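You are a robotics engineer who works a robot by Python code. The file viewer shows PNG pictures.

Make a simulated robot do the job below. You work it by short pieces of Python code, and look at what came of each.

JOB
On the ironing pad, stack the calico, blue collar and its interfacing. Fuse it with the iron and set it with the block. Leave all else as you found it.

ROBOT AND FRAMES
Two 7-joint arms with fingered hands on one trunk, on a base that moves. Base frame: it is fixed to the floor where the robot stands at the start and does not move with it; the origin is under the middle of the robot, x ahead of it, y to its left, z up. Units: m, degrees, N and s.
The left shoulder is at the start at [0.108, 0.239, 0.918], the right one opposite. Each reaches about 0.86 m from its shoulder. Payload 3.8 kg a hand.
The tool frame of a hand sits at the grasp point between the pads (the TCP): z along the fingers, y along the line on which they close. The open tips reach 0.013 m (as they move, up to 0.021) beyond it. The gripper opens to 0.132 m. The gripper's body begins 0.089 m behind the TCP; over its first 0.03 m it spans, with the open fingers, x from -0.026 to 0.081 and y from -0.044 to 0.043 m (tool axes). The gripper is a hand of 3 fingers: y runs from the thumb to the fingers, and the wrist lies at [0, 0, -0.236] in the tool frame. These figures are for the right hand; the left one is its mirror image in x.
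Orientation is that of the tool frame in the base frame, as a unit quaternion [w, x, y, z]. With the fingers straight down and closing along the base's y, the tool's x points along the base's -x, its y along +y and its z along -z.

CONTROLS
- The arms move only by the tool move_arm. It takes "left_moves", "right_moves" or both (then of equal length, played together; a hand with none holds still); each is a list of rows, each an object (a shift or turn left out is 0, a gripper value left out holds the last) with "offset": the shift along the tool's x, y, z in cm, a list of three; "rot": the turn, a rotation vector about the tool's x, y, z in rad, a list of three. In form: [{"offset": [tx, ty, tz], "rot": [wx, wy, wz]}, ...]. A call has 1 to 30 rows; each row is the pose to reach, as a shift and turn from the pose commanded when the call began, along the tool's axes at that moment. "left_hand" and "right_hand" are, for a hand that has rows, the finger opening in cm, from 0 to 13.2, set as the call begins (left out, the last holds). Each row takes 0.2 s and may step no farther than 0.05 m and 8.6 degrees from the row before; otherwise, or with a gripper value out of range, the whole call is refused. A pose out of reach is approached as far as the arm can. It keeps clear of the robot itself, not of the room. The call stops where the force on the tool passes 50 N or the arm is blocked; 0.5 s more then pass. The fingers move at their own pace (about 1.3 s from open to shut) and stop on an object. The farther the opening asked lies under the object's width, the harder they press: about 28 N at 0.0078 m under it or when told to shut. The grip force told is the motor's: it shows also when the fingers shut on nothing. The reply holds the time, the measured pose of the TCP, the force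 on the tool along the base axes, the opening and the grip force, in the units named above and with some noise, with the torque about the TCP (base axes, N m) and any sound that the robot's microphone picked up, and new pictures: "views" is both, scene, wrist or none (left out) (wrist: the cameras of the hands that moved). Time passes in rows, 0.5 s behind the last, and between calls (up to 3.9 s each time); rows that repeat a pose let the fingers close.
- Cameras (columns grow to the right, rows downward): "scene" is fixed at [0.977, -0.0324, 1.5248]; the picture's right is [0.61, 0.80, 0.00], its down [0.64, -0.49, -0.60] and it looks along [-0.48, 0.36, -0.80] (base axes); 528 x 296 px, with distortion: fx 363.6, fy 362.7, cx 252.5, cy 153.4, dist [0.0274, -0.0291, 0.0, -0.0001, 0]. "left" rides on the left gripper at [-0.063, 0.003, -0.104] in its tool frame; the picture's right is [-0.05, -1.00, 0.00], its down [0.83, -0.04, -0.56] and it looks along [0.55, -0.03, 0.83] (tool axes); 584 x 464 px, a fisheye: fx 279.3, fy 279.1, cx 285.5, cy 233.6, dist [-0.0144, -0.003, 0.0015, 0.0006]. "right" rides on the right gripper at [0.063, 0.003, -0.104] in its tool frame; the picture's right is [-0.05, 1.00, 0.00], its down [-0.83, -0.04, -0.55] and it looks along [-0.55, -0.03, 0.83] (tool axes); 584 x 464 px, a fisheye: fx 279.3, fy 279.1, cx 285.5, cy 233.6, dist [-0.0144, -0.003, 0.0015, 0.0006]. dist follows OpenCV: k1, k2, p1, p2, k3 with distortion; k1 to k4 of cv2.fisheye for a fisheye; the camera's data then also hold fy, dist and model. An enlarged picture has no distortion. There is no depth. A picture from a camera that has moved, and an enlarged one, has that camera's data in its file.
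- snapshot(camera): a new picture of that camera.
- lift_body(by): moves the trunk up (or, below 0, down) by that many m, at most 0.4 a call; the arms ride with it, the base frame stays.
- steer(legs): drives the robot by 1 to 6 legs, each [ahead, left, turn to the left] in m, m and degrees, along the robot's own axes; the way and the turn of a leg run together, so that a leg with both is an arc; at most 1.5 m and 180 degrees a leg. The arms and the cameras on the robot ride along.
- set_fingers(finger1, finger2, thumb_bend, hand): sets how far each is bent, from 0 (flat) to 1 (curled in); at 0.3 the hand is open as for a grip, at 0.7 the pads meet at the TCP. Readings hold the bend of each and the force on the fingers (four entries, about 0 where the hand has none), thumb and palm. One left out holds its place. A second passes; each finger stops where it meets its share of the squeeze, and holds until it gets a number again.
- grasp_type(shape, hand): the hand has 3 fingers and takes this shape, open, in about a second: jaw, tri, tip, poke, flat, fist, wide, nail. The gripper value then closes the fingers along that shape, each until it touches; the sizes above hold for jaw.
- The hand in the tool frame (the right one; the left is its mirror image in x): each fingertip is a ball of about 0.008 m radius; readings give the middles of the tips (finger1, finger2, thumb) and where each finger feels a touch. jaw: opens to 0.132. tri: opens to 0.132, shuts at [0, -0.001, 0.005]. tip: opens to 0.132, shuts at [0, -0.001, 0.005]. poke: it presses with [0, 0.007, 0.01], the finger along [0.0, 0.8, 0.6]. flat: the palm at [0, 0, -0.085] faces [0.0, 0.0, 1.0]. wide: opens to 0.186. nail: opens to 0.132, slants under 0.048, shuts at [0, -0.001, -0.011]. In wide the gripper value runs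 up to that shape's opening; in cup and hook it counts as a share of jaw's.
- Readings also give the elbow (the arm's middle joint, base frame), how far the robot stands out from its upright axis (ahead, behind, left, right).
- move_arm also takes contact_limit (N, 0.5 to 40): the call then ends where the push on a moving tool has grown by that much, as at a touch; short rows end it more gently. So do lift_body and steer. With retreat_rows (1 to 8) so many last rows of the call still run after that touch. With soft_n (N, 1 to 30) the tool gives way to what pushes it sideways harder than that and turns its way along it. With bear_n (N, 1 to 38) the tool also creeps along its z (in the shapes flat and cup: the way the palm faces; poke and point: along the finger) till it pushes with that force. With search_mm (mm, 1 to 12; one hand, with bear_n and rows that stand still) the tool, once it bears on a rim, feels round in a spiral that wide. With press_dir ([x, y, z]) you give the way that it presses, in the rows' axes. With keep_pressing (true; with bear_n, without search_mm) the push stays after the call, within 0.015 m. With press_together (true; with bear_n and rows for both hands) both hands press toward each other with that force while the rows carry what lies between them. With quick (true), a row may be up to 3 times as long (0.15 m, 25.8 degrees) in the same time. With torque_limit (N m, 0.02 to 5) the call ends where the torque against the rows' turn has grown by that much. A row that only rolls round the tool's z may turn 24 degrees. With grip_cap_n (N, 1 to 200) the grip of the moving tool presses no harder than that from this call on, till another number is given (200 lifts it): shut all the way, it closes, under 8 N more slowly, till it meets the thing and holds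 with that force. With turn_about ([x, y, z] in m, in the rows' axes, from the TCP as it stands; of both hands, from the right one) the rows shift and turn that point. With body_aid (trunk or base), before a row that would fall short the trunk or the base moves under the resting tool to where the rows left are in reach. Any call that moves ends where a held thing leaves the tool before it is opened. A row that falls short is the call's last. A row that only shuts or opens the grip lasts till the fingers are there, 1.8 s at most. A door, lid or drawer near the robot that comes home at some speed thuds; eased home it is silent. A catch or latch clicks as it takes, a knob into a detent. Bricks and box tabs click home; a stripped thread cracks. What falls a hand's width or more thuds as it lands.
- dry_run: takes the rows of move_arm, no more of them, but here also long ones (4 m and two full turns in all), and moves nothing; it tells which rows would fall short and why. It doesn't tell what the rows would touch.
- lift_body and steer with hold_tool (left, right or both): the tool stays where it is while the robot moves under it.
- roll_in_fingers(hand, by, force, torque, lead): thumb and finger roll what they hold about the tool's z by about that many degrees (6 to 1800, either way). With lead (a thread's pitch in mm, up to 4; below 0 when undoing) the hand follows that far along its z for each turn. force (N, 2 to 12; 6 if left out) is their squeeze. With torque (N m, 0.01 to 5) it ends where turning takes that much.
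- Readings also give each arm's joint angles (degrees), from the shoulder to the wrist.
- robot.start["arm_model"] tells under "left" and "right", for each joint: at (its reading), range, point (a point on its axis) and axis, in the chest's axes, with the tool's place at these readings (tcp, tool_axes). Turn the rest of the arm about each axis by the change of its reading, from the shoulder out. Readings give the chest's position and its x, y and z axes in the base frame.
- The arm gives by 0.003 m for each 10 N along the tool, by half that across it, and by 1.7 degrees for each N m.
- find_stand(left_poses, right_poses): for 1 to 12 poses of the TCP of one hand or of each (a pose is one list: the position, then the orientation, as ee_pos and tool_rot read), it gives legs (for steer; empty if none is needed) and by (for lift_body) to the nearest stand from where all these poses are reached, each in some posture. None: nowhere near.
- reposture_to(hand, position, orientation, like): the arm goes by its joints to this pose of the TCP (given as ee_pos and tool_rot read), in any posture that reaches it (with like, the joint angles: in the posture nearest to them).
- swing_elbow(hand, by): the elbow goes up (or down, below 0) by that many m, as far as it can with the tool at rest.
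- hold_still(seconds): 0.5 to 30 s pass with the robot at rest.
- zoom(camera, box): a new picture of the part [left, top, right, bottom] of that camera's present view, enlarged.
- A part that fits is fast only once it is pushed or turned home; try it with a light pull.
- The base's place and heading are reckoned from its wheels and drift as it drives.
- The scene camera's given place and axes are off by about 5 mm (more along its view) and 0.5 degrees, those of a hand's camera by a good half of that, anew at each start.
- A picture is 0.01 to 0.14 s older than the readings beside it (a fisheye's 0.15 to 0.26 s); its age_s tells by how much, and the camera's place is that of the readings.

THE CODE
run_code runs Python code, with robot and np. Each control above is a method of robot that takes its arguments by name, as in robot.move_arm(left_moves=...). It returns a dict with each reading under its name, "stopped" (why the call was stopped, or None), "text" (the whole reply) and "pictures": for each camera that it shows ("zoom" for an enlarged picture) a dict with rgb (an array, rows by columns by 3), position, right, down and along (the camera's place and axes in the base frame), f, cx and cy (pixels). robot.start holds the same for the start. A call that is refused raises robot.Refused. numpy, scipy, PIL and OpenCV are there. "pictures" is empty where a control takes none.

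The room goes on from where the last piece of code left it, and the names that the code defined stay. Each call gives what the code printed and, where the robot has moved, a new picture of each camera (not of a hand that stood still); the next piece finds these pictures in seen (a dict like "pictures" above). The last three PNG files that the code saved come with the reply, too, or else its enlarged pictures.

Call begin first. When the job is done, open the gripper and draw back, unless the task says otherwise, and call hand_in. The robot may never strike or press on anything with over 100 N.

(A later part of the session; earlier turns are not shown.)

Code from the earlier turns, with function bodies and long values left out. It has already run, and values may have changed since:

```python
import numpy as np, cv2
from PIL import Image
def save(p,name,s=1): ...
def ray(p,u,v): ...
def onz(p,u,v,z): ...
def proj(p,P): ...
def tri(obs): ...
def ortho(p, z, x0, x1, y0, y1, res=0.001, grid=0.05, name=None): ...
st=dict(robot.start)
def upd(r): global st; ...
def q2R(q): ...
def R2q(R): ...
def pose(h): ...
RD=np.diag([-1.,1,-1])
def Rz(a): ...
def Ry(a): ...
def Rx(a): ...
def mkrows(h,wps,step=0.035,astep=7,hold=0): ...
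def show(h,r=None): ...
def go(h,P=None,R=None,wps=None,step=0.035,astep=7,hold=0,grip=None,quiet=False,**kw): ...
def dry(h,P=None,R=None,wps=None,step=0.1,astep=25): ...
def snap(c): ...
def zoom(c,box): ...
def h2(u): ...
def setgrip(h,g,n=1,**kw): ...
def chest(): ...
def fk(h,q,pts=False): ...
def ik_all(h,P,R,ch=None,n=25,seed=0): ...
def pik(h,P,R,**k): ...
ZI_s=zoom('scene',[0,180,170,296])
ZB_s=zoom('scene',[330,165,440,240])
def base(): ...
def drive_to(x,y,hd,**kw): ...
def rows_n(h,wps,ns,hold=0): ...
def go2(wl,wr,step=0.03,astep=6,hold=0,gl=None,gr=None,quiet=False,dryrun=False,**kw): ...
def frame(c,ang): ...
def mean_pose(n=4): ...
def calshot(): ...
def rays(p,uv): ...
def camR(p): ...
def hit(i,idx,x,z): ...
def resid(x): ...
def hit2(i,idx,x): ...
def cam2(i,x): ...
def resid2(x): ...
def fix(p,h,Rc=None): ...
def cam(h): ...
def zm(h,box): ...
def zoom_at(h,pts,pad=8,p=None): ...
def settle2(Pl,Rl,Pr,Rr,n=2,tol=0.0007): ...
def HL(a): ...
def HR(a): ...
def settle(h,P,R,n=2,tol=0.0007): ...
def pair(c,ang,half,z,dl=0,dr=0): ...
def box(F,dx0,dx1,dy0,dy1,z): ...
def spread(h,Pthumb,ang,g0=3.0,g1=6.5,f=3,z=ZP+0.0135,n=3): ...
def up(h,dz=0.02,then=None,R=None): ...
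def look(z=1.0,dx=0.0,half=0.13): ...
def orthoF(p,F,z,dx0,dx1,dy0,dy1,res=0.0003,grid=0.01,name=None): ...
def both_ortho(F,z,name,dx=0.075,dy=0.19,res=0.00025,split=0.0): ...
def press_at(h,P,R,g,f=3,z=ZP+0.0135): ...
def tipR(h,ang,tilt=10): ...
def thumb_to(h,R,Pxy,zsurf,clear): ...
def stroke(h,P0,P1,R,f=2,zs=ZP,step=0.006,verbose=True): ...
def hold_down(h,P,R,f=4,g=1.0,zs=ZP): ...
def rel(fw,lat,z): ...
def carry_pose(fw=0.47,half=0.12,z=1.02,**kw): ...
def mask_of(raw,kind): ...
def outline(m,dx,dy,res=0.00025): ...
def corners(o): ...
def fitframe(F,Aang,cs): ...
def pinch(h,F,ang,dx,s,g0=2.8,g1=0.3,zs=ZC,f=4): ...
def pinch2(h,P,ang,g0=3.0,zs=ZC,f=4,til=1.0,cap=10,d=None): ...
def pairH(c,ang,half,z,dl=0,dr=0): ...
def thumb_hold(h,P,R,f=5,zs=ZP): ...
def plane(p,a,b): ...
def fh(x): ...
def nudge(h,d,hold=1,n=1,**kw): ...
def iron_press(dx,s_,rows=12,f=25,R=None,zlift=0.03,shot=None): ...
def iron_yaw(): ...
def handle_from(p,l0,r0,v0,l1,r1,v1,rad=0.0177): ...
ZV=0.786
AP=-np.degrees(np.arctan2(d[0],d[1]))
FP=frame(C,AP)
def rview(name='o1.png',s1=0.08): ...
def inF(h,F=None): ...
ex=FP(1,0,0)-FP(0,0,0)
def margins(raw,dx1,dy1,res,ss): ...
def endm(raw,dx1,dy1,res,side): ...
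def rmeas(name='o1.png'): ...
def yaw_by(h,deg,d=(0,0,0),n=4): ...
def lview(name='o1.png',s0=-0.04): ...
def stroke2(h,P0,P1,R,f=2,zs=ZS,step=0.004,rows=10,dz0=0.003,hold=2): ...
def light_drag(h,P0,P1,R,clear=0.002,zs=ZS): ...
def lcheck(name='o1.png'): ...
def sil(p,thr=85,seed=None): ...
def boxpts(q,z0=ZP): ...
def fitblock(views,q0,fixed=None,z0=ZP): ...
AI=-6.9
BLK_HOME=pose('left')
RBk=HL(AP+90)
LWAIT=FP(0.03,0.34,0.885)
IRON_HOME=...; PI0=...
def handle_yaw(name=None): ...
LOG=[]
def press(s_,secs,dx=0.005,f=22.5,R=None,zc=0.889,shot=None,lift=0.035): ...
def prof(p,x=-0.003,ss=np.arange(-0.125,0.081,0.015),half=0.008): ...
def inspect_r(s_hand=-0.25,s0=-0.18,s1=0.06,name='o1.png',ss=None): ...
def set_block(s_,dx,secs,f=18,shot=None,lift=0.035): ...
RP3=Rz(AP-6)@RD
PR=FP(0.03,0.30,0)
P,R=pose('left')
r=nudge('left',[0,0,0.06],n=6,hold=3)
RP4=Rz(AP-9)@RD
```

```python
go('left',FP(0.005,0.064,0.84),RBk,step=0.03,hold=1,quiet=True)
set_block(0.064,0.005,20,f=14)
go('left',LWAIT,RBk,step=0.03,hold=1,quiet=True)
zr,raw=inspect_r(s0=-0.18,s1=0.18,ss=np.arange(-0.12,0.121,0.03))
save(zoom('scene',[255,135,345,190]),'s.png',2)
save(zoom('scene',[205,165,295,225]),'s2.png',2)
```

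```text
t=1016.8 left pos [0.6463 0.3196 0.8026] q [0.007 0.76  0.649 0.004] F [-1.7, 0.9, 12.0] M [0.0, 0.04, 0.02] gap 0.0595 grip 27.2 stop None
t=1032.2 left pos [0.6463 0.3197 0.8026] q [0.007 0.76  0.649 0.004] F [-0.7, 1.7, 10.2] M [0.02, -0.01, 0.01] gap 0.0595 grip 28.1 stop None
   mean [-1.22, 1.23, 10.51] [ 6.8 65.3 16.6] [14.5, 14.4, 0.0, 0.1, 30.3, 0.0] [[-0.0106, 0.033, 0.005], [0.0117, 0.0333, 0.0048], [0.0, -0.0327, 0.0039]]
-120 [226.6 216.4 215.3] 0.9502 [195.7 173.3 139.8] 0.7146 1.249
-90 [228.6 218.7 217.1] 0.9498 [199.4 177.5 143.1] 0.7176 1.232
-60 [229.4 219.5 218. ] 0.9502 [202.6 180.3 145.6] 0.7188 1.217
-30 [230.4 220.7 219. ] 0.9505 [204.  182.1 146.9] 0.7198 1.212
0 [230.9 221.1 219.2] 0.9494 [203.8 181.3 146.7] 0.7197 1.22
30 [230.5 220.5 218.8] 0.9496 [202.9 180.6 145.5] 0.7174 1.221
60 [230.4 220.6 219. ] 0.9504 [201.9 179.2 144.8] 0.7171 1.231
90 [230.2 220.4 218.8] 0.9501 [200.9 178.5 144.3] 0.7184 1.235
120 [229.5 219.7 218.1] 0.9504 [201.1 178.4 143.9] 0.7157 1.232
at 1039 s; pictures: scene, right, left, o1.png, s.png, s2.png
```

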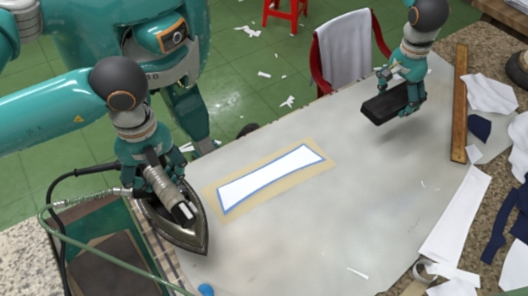

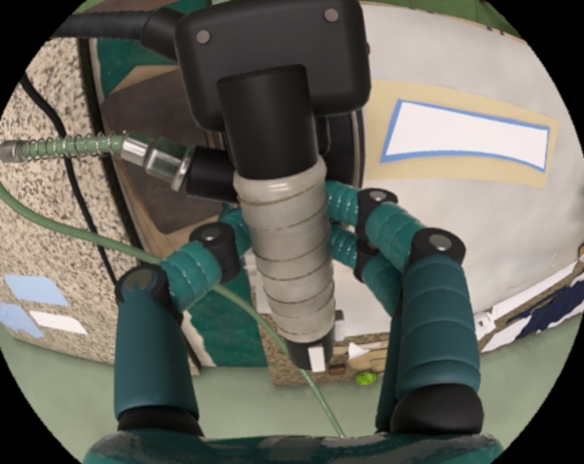

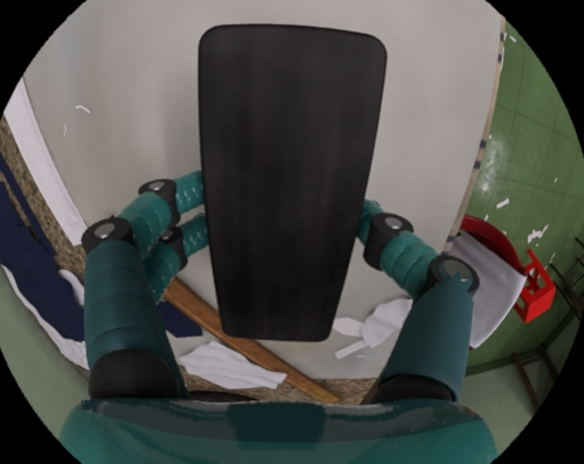

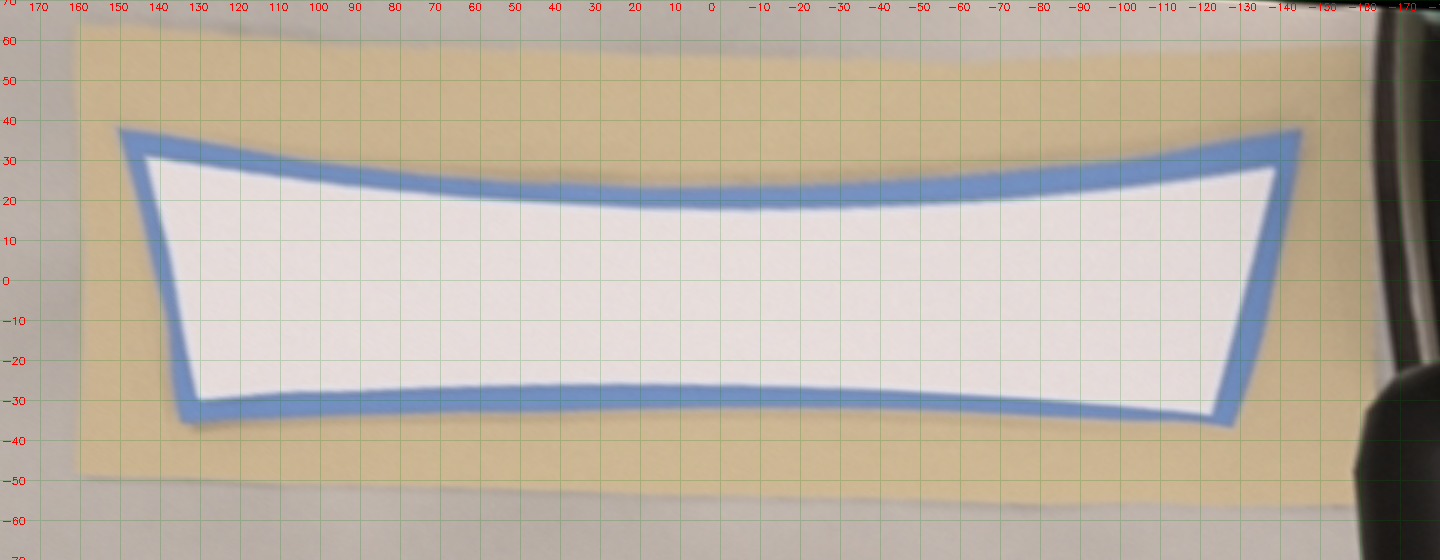

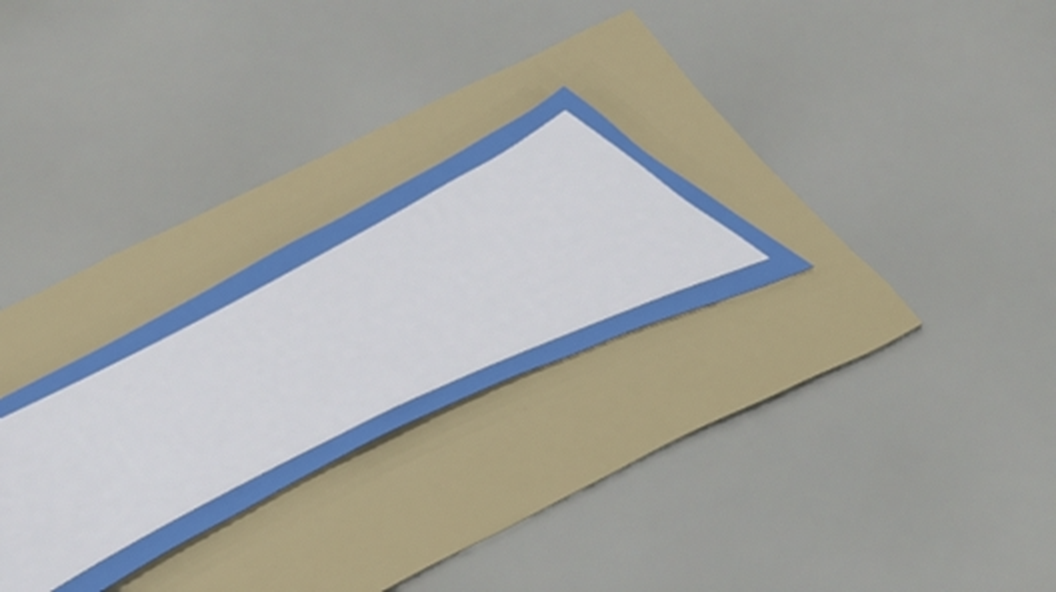

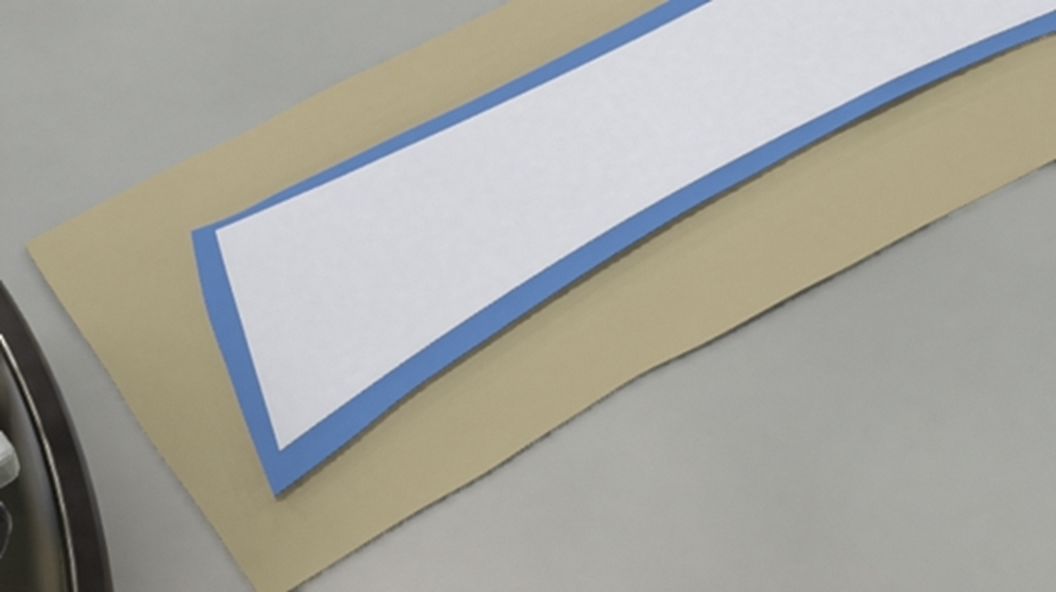

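```python
Ph,Rh=IRON_HOME
RIb=Rz(AI-6.5)@RD
go('right',wps=[(FP(0.0,-0.33,0.97),None),(np.array([Ph[0],Ph[1],0.965]),RIb)],step=0.018,hold=1,quiet=True)
go('right',np.array([Ph[0],Ph[1],0.875]),RIb,step=0.012,hold=3); print(st['right_mean force'])
p=cam('right'); P=pose('right')[0]
a,_=orthoF(p,frame(Ph[:2],AI),P[2]+0.001,-0.09,0.13,-0.05,0.05,0.0003)
b,_=orthoF(PI0,frame(Ph[:2],AI),Ph[2]+0.001,-0.09,0.13,-0.05,0.05,0.0003)
Image.fromarray(np.hstack([a,b])).save('o1.png'); save(zoom('scene',[0,180,170,296]),'s.png',2)
```

```text
t=1043.7 right pos [ 0.5576 -0.1599  0.8757] q [-0.001  0.118  0.993 -0.001] F [-0.3, 0.1, -21.3] M [-0.01, 0.02, 0.07] gap 0.0217 grip 28.7 stop None
[0.77, 0.17, -21.14]
at 1044 s; pictures: scene, right, o1.png, s.png
```

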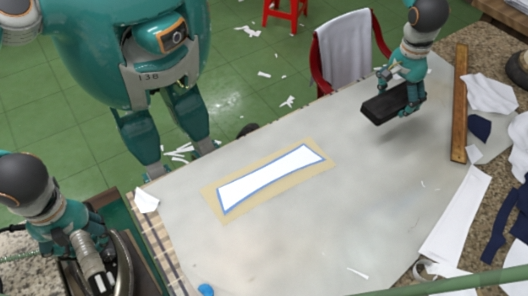

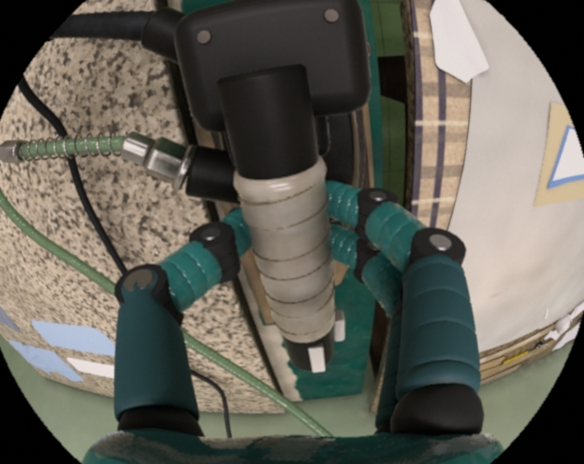

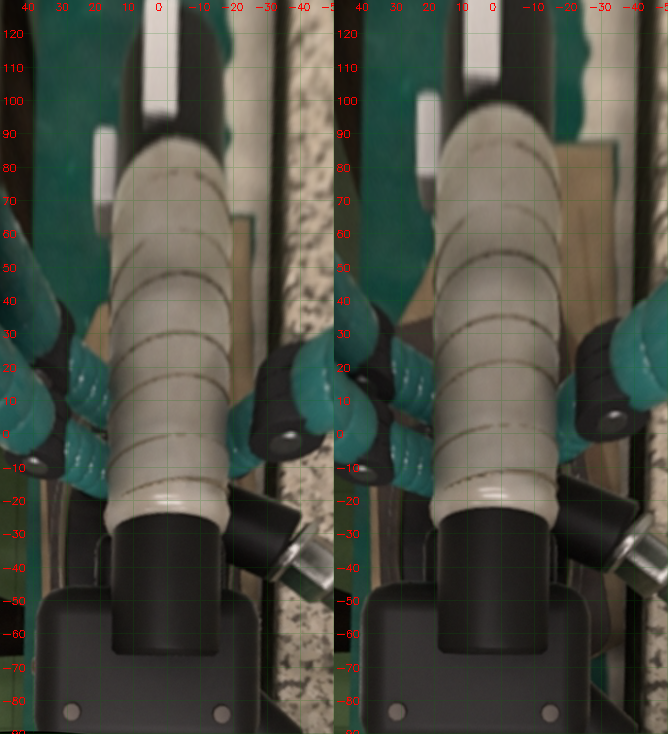

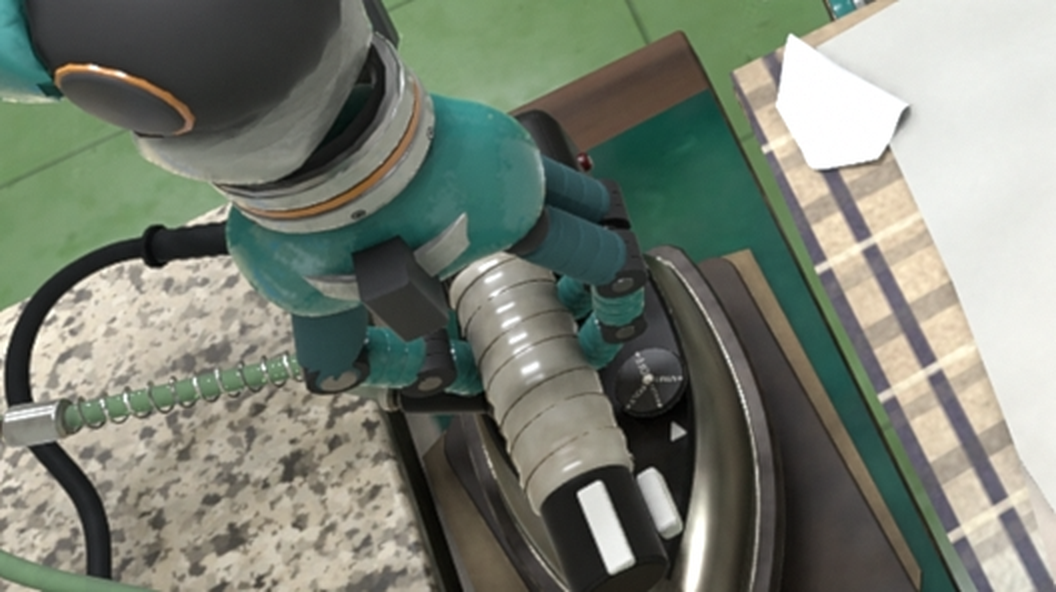

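```python
nudge('right',[0.001,0.003,-0.024],n=4,hold=2); show('right')
r=upd(robot.move_arm(right_moves=[{}]*12,bear_n=20)); show('right',r)
r=upd(robot.hold_still(seconds=0.6)); print(st['right_mean force'])
fz=st['right_mean force'][2]
if fz>-5:
    r=setgrip('right',4.2,n=4); show('right',r); print(st['right_finger forces'])
    r=yaw_by('right',6.0,d=(0.002,0,0.004),n=3); show('right',r); print(st['right_finger forces'])
    r=nudge('right',[0,0,0.010],n=3,hold=1,right_hand=5.2); show('right',r); print(st['right_finger forces'])
    r=nudge('right',[0,0,0.05],n=6,hold=1,contact_limit=6); show('right',r)
save(zoom('scene',[0,180,170,296]),'s.png',2)
```

```text
t=1045.1 right pos [ 0.558  -0.1571  0.8514] q [-0.001  0.118  0.993 -0.002] F [-0.3, -0.1, -20.8] M [-0.03, 0.03, 0.08] gap 0.0217 grip 28.1 stop None
t=1047.8 right pos [ 0.5575 -0.1557  0.8424] q [ 0.002  0.117  0.993 -0.002] F [-0.5, 0.2, -1.1] M [0.08, -0.07, 0.07] gap 0.0218 grip 27.7 stop None
[-0.55, -0.64, -1.05]
t=1052.0 right pos [ 0.5566 -0.1557  0.8452] q [ 0.001  0.118  0.993 -0.002] F [-0.5, 0.3, -0.2] M [-0.02, -0.01, -0.02] gap 0.0413 grip 0.1 stop None
[0.0, 0.0, 0.0, 0.0, 0.0, 0.0]
t=1053.2 right pos [ 0.5603 -0.1556  0.8404] q [ 0.     0.067  0.998 -0.002] F [0.4, 0.2, 0.1] M [-0.03, -0.01, 0.0] gap 0.0413 grip 0.0 stop None
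[0.0, 0.1, 0.0, 0.1, 0.1, 0.1]
t=1054.1 right pos [ 0.5607 -0.1567  0.8508] q [ 0.     0.067  0.998 -0.002] F [-0.5, 0.0, 0.1] M [0.0, -0.01, -0.01] gap 0.051 grip 0.1 stop None
[0.0, 0.0, 0.0, 0.0, 0.0, 0.0]
t=1056.6 right pos [ 0.5613 -0.1551  0.9009] q [ 0.     0.068  0.998 -0.002] F [0.1, -0.7, -0.4] M [0.02, 0.0, 0.0] gap 0.051 grip 0.0 stop None
at 1057 s; pictures: scene, right, s.png
```

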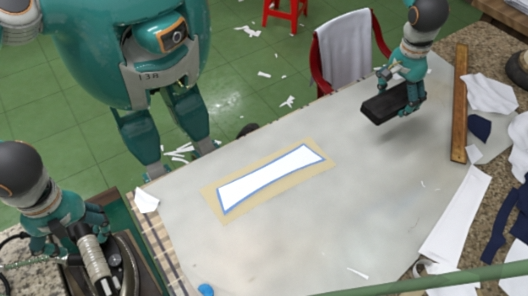

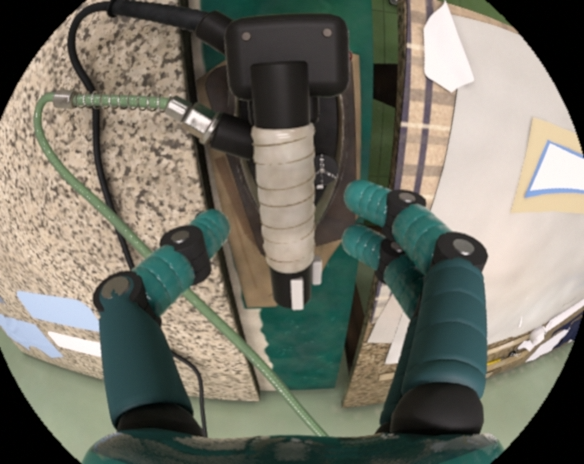

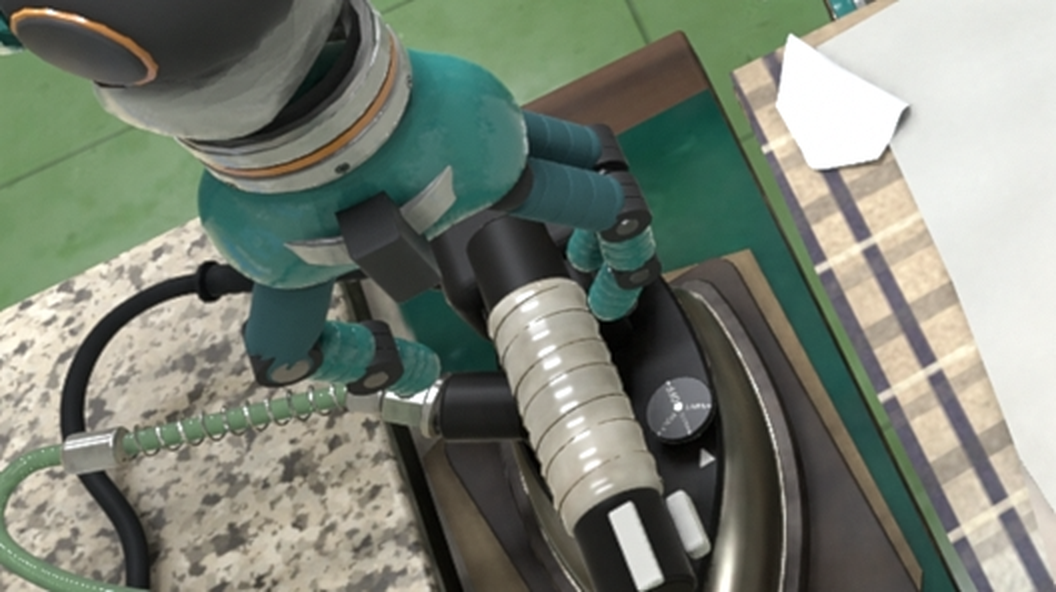

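```python
go('right',np.array([0.56,-0.13,1.0]),HR(AI),grip=8,hold=1,quiet=True)
Pb,Rb=BLK_HOME; Rb=HL(-22.5+90)
go('left',wps=[(np.array([Pb[0],Pb[1],0.885]),Rb),(np.array([Pb[0],Pb[1],0.825]),Rb)],step=0.025,hold=1,quiet=True)
go('left',np.array([Pb[0],Pb[1],0.807]),Rb,step=0.007,hold=1,quiet=True); settle('left',np.array([Pb[0],Pb[1],0.807]),Rb,n=1)
r=upd(robot.move_arm(left_moves=[{}]*12,bear_n=3.5)); show('left',r); print(st['left_mean force'])
r=setgrip('left',8.5,n=5); show('left',r)
nudge('left',[0,0,0.05],n=5); go('left',np.array([0.79,0.45,0.98]),HL(-10),grip=13,hold=3)
save(zoom('scene',[330,165,440,240]),'b.png',1); 
Image.fromarray(np.hstack([zoom('scene',[330,165,440,240])['rgb'],ZB_s['rgb']])).save('b.png')
Image.fromarray(np.hstack([zoom('scene',[0,180,170,296])['rgb'],ZI_s['rgb']])).save('i.png')
```

```text
t=1065.7 left pos [0.8563 0.3944 0.8019] q [0.009 0.832 0.555 0.005] F [-0.7, 0.0, -0.2] M [0.01, -0.06, 0.02] gap 0.0594 grip 28.0 stop None
[-0.52, 0.36, -0.37]
t=1067.9 left pos [0.8563 0.3933 0.8007] q [0.007 0.831 0.555 0.004] F [-0.2, 1.1, 0.6] M [-0.01, 0.03, 0.01] gap 0.0811 grip 0.0 stop None
t=1072.4 left pos [0.7901 0.4489 0.9786] q [ 0.007  0.996 -0.088 -0.002] F [0.5, -0.3, 0.1] M [0.02, -0.03, 0.01] gap 0.1286 grip 0.0 stop None
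at 1072 s; pictures: scene, right, left, b.png, i.png
```

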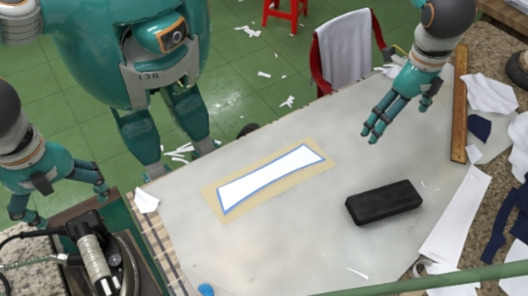

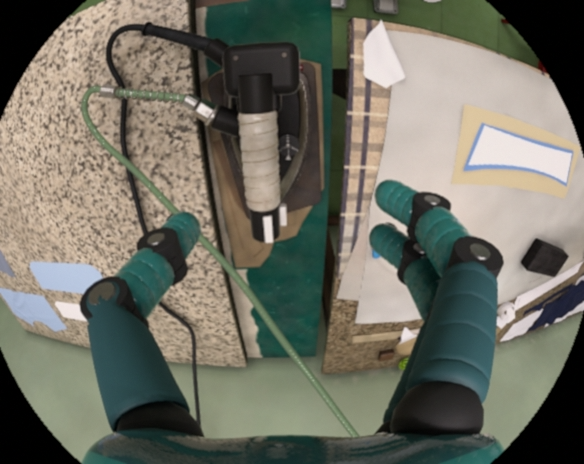

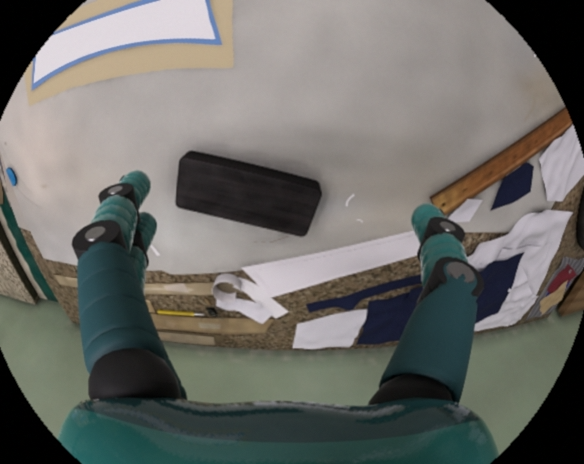

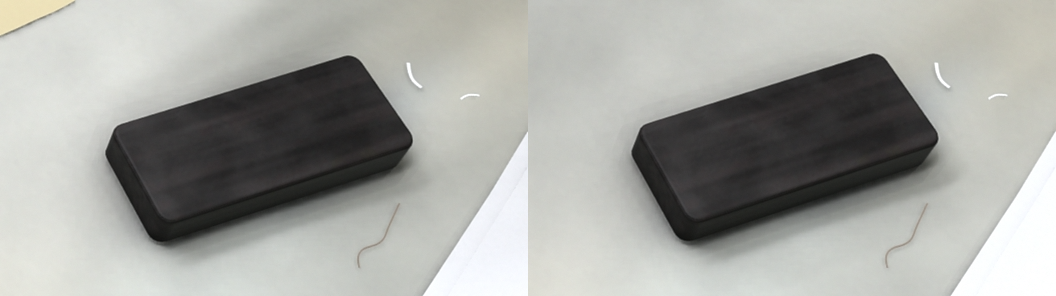

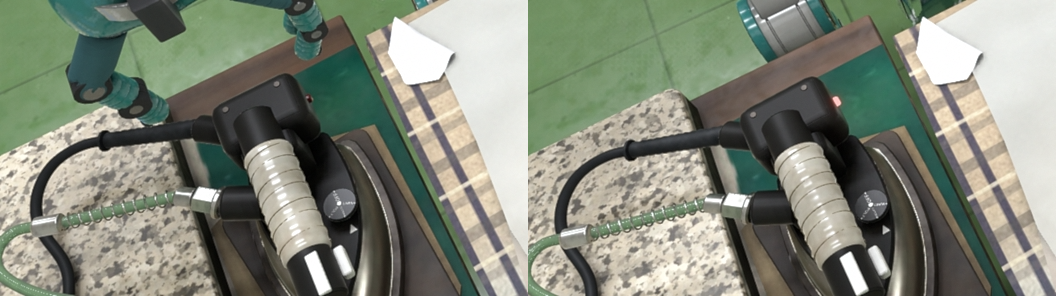

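```python
look(0.98,0.03,0.11)
raw,zl,zr=both_ortho(FP,ZV,'o1.png')
print(margins(raw,0.075,0.19,0.00025,[0.12,0.1,0.07,0.04,0.01,-0.02,-0.05,-0.08,-0.11]))
# height of the collar's edges from two viewpoints across its width
def edges(p,ss):
    im,raw=orthoF(p,FP,ZV,-0.07,0.07,-0.17,0.17,0.0002); r=cv2.GaussianBlur(raw,(0,0),1).astype(float)
    blue=(r[...,2]-r[...,0])>0.17*r[...,2]; x=0.07-np.arange(raw.shape[0])*0.0002; out=[]
    for s_ in ss:
        c=int(round((0.17-s_)/0.0002)); k=blue[:,c-2:c+3].mean(1)>0.5
        cal=(r[:,c,0]-r[:,c,2])>0.2*r[:,c,0]
        out.append([x[k].max(),x[k].min(),x[cal].max(),x[cal].min()])
    return np.array(out)
ss=[0.12,0.09,0.06,0.03,0,-0.03,-0.06,-0.09,-0.115]
go('right',FP(0.0,-0.33,1.0),HR(AP),quiet=True)
V=[]
for dx in (-0.02,0.10):
    go('left',FP(dx,0.0,1.0),HL(AP),hold=3,quiet=True); p=zoom_at('left',box(FP,-0.06,0.065,-0.165,0.165,ZV),pad=2); V.append((p,edges(p,ss)))
c=[(np.array(p['position'])-FP(0,0,ZV))@ex for p,_ in V]; H=V[0][0]['position'][2]-ZV
d=(V[0][1]-V[1][1])*H/(c[1]-c[0])*1000
print('height mm: collar far, collar near, calico far, calico near'); print(np.c_[np.array(ss)*1000,np.round(d,1)])
```

```text
[(120, 5.8, 5.5), (100, 5.2, 6.2), (70, 4.8, 6.2), (40, 5.0, 6.8), (10, 5.2, 6.0), (-20, 5.8, 5.0), (-50, 6.5, 4.2), (-80, 7.0, 4.0), (-110, 7.2, 2.8)]
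height mm: collar far, collar near, calico far, calico near
[[ 120.     1.1    1.6    0.5   -0.5]
 [  90.     1.6    1.1    0.5   -1.1]
 [  60.     2.1    1.1    1.1   -0.5]
 [  30.     2.7    1.6    0.5   -0.5]
 [   0.     1.6    0.5    0.    -1.1]
 [ -30.     2.1    1.1    0.    -0.5]
 [ -60.     2.1    1.1    0.5   -0.5]
 [ -90.     1.6    0.5    0.5   -1.1]
 [-115.     1.6    0.     0.5   -0.5]]
at 1080 s; pictures: scene, right, left, o1.png
```

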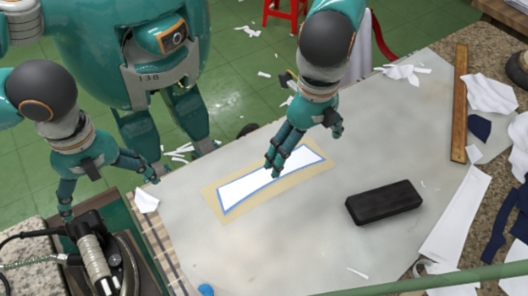

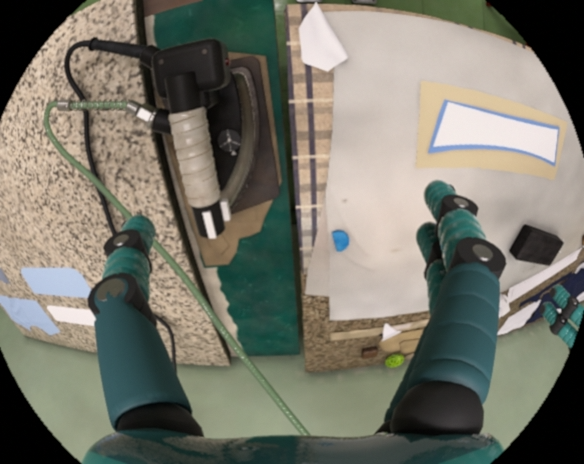

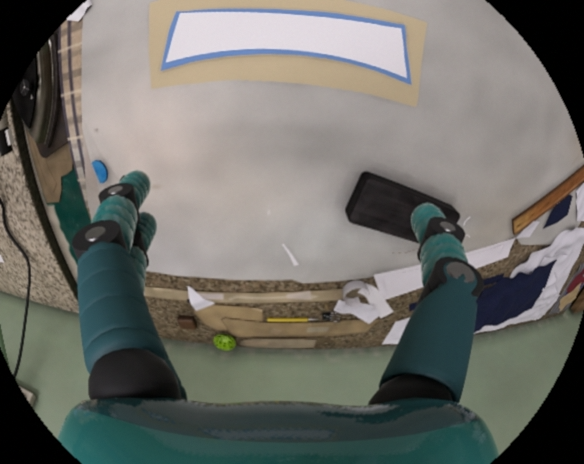

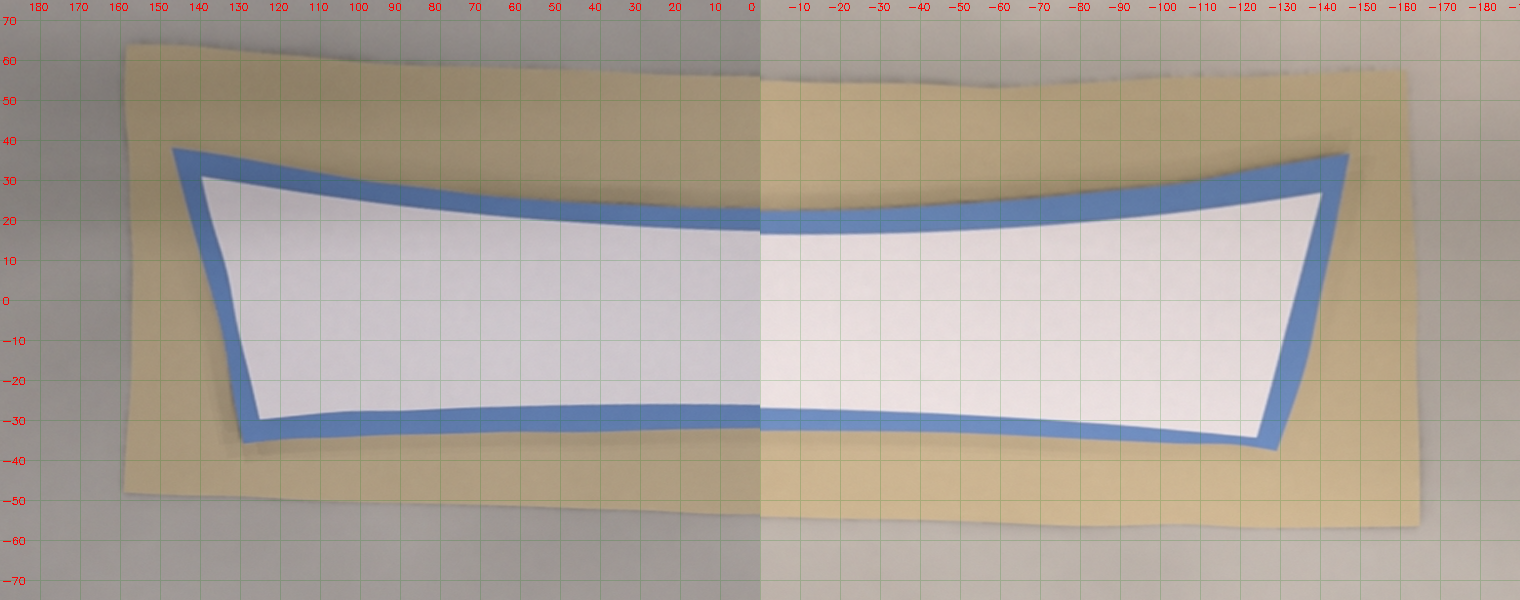

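```python
go('right',np.array([0.66,-0.28,1.08]),HR(-15),hold=3,quiet=True); pr=cam('right'); save(pr,'r.png',2)
go2([(np.array([0.52,0.44,1.05]),HL(AP))],[(np.array([0.47,-0.05,1.05]),HR(AP))],gl=13,gr=13,hold=3)
now=snap('scene')['rgb']; s0=robot.start['pictures']['scene']['rgb']
Image.fromarray(np.vstack([s0,now])).resize((1056,1184),Image.LANCZOS).save('cmp.png')
```

```text
t=1085.5 left pos [0.52   0.4422 1.0503] q [ 0.007  0.997 -0.08   0.   ] F [0.0, 0.6, -0.7] M [0.02, 0.0, -0.02] gap 0.1286 grip 0.0 stop None
t=1085.5 right pos [ 0.4734 -0.0486  1.0507] q [0.001 0.078 0.997 0.004] F [-0.7, 0.3, -0.7] M [0.0, 0.0, 0.01] gap 0.1306 grip 0.2 stop None
at 1086 s; pictures: scene, right, left, r.png, cmp.png
```

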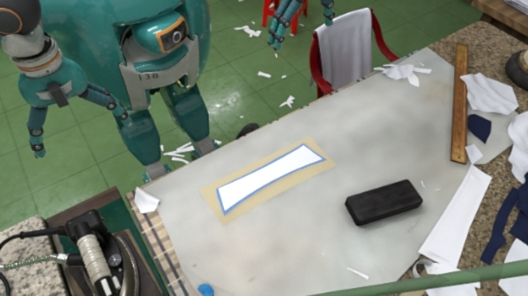

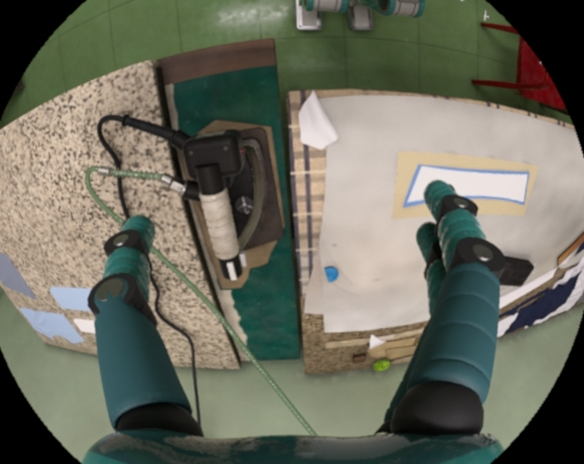

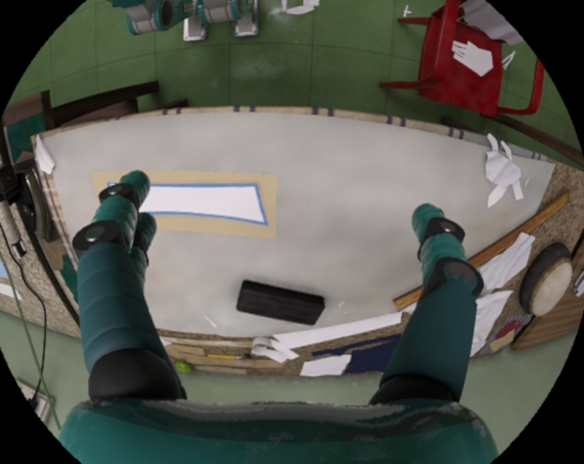

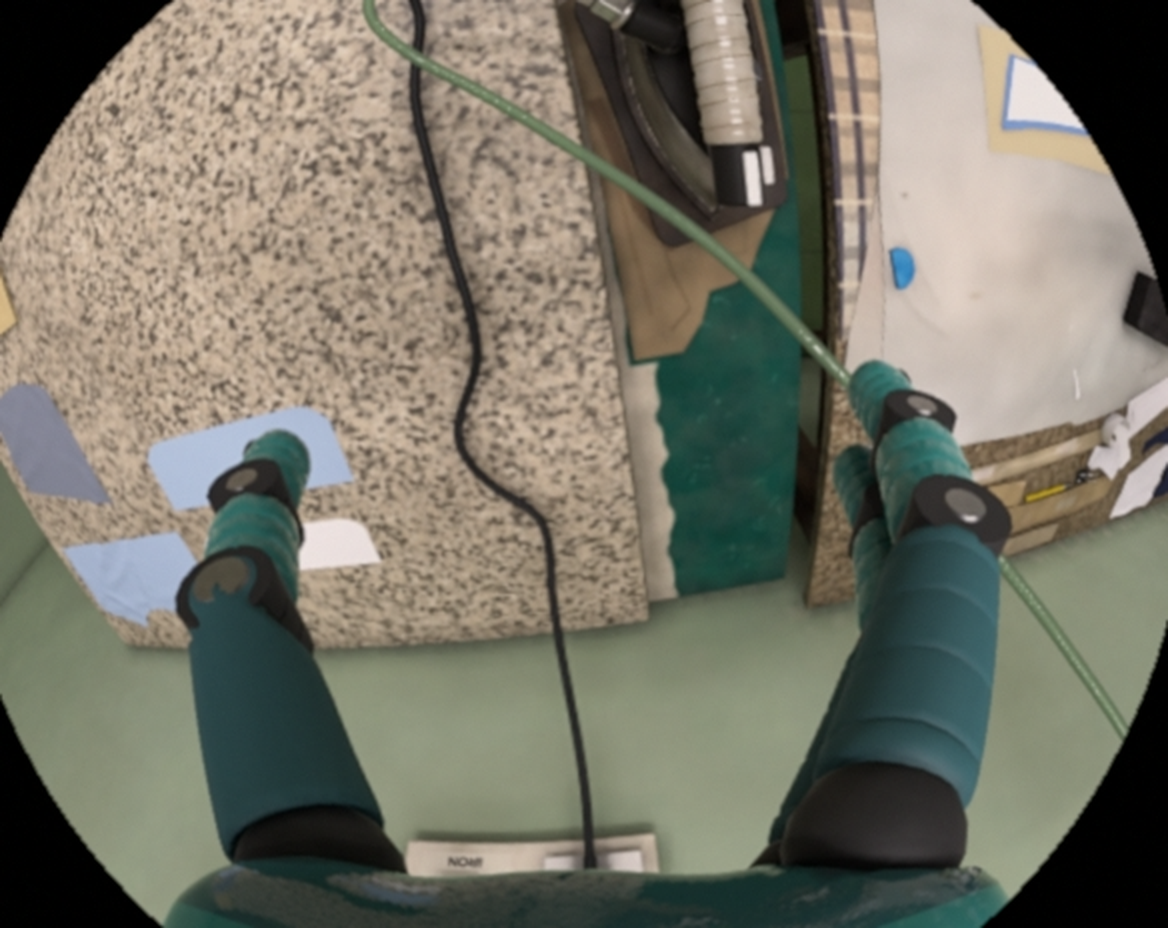

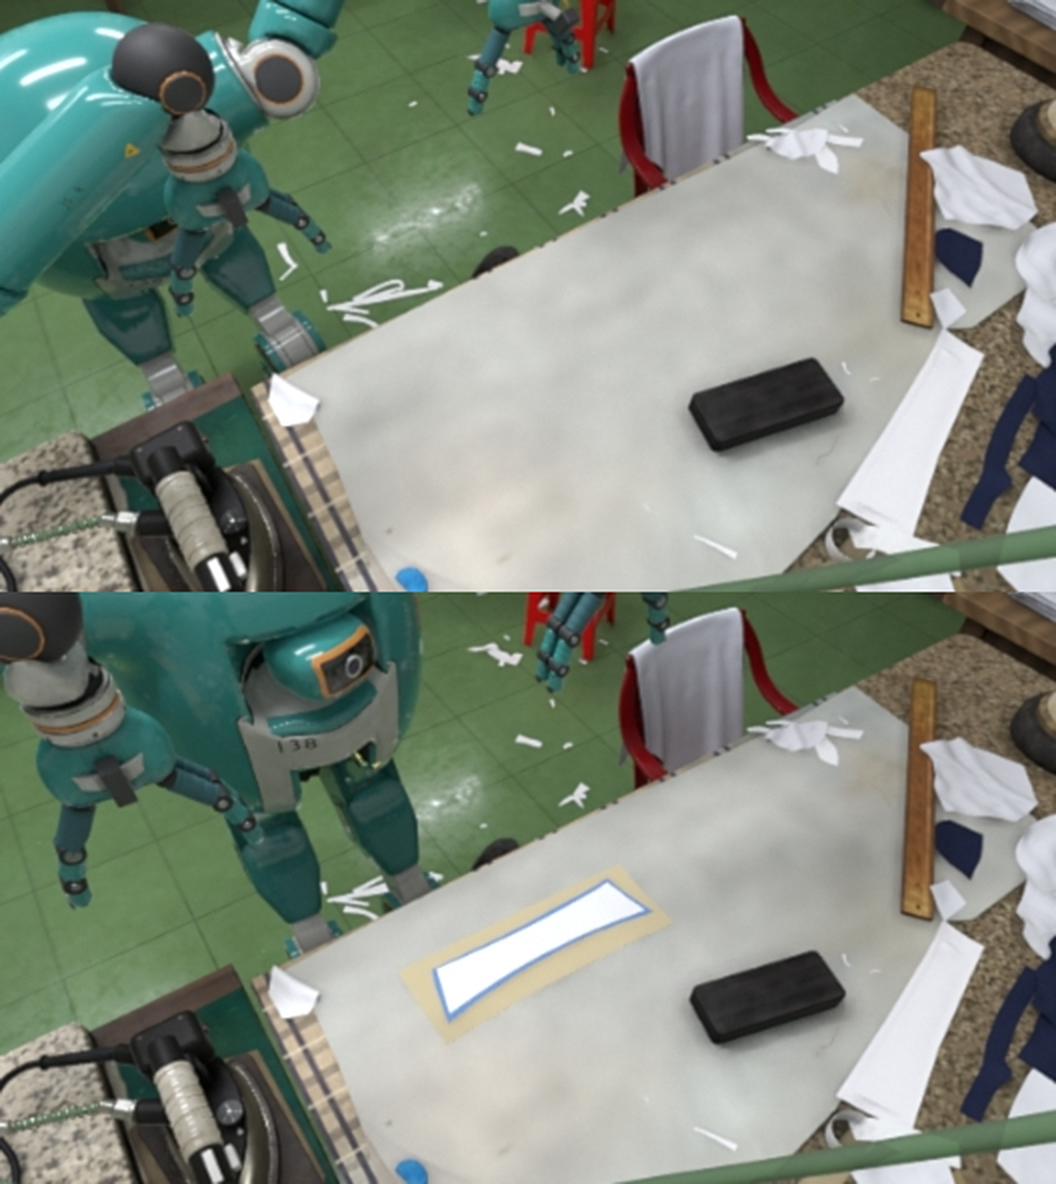

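Request:
hand_in()

```text
Handed in.
```

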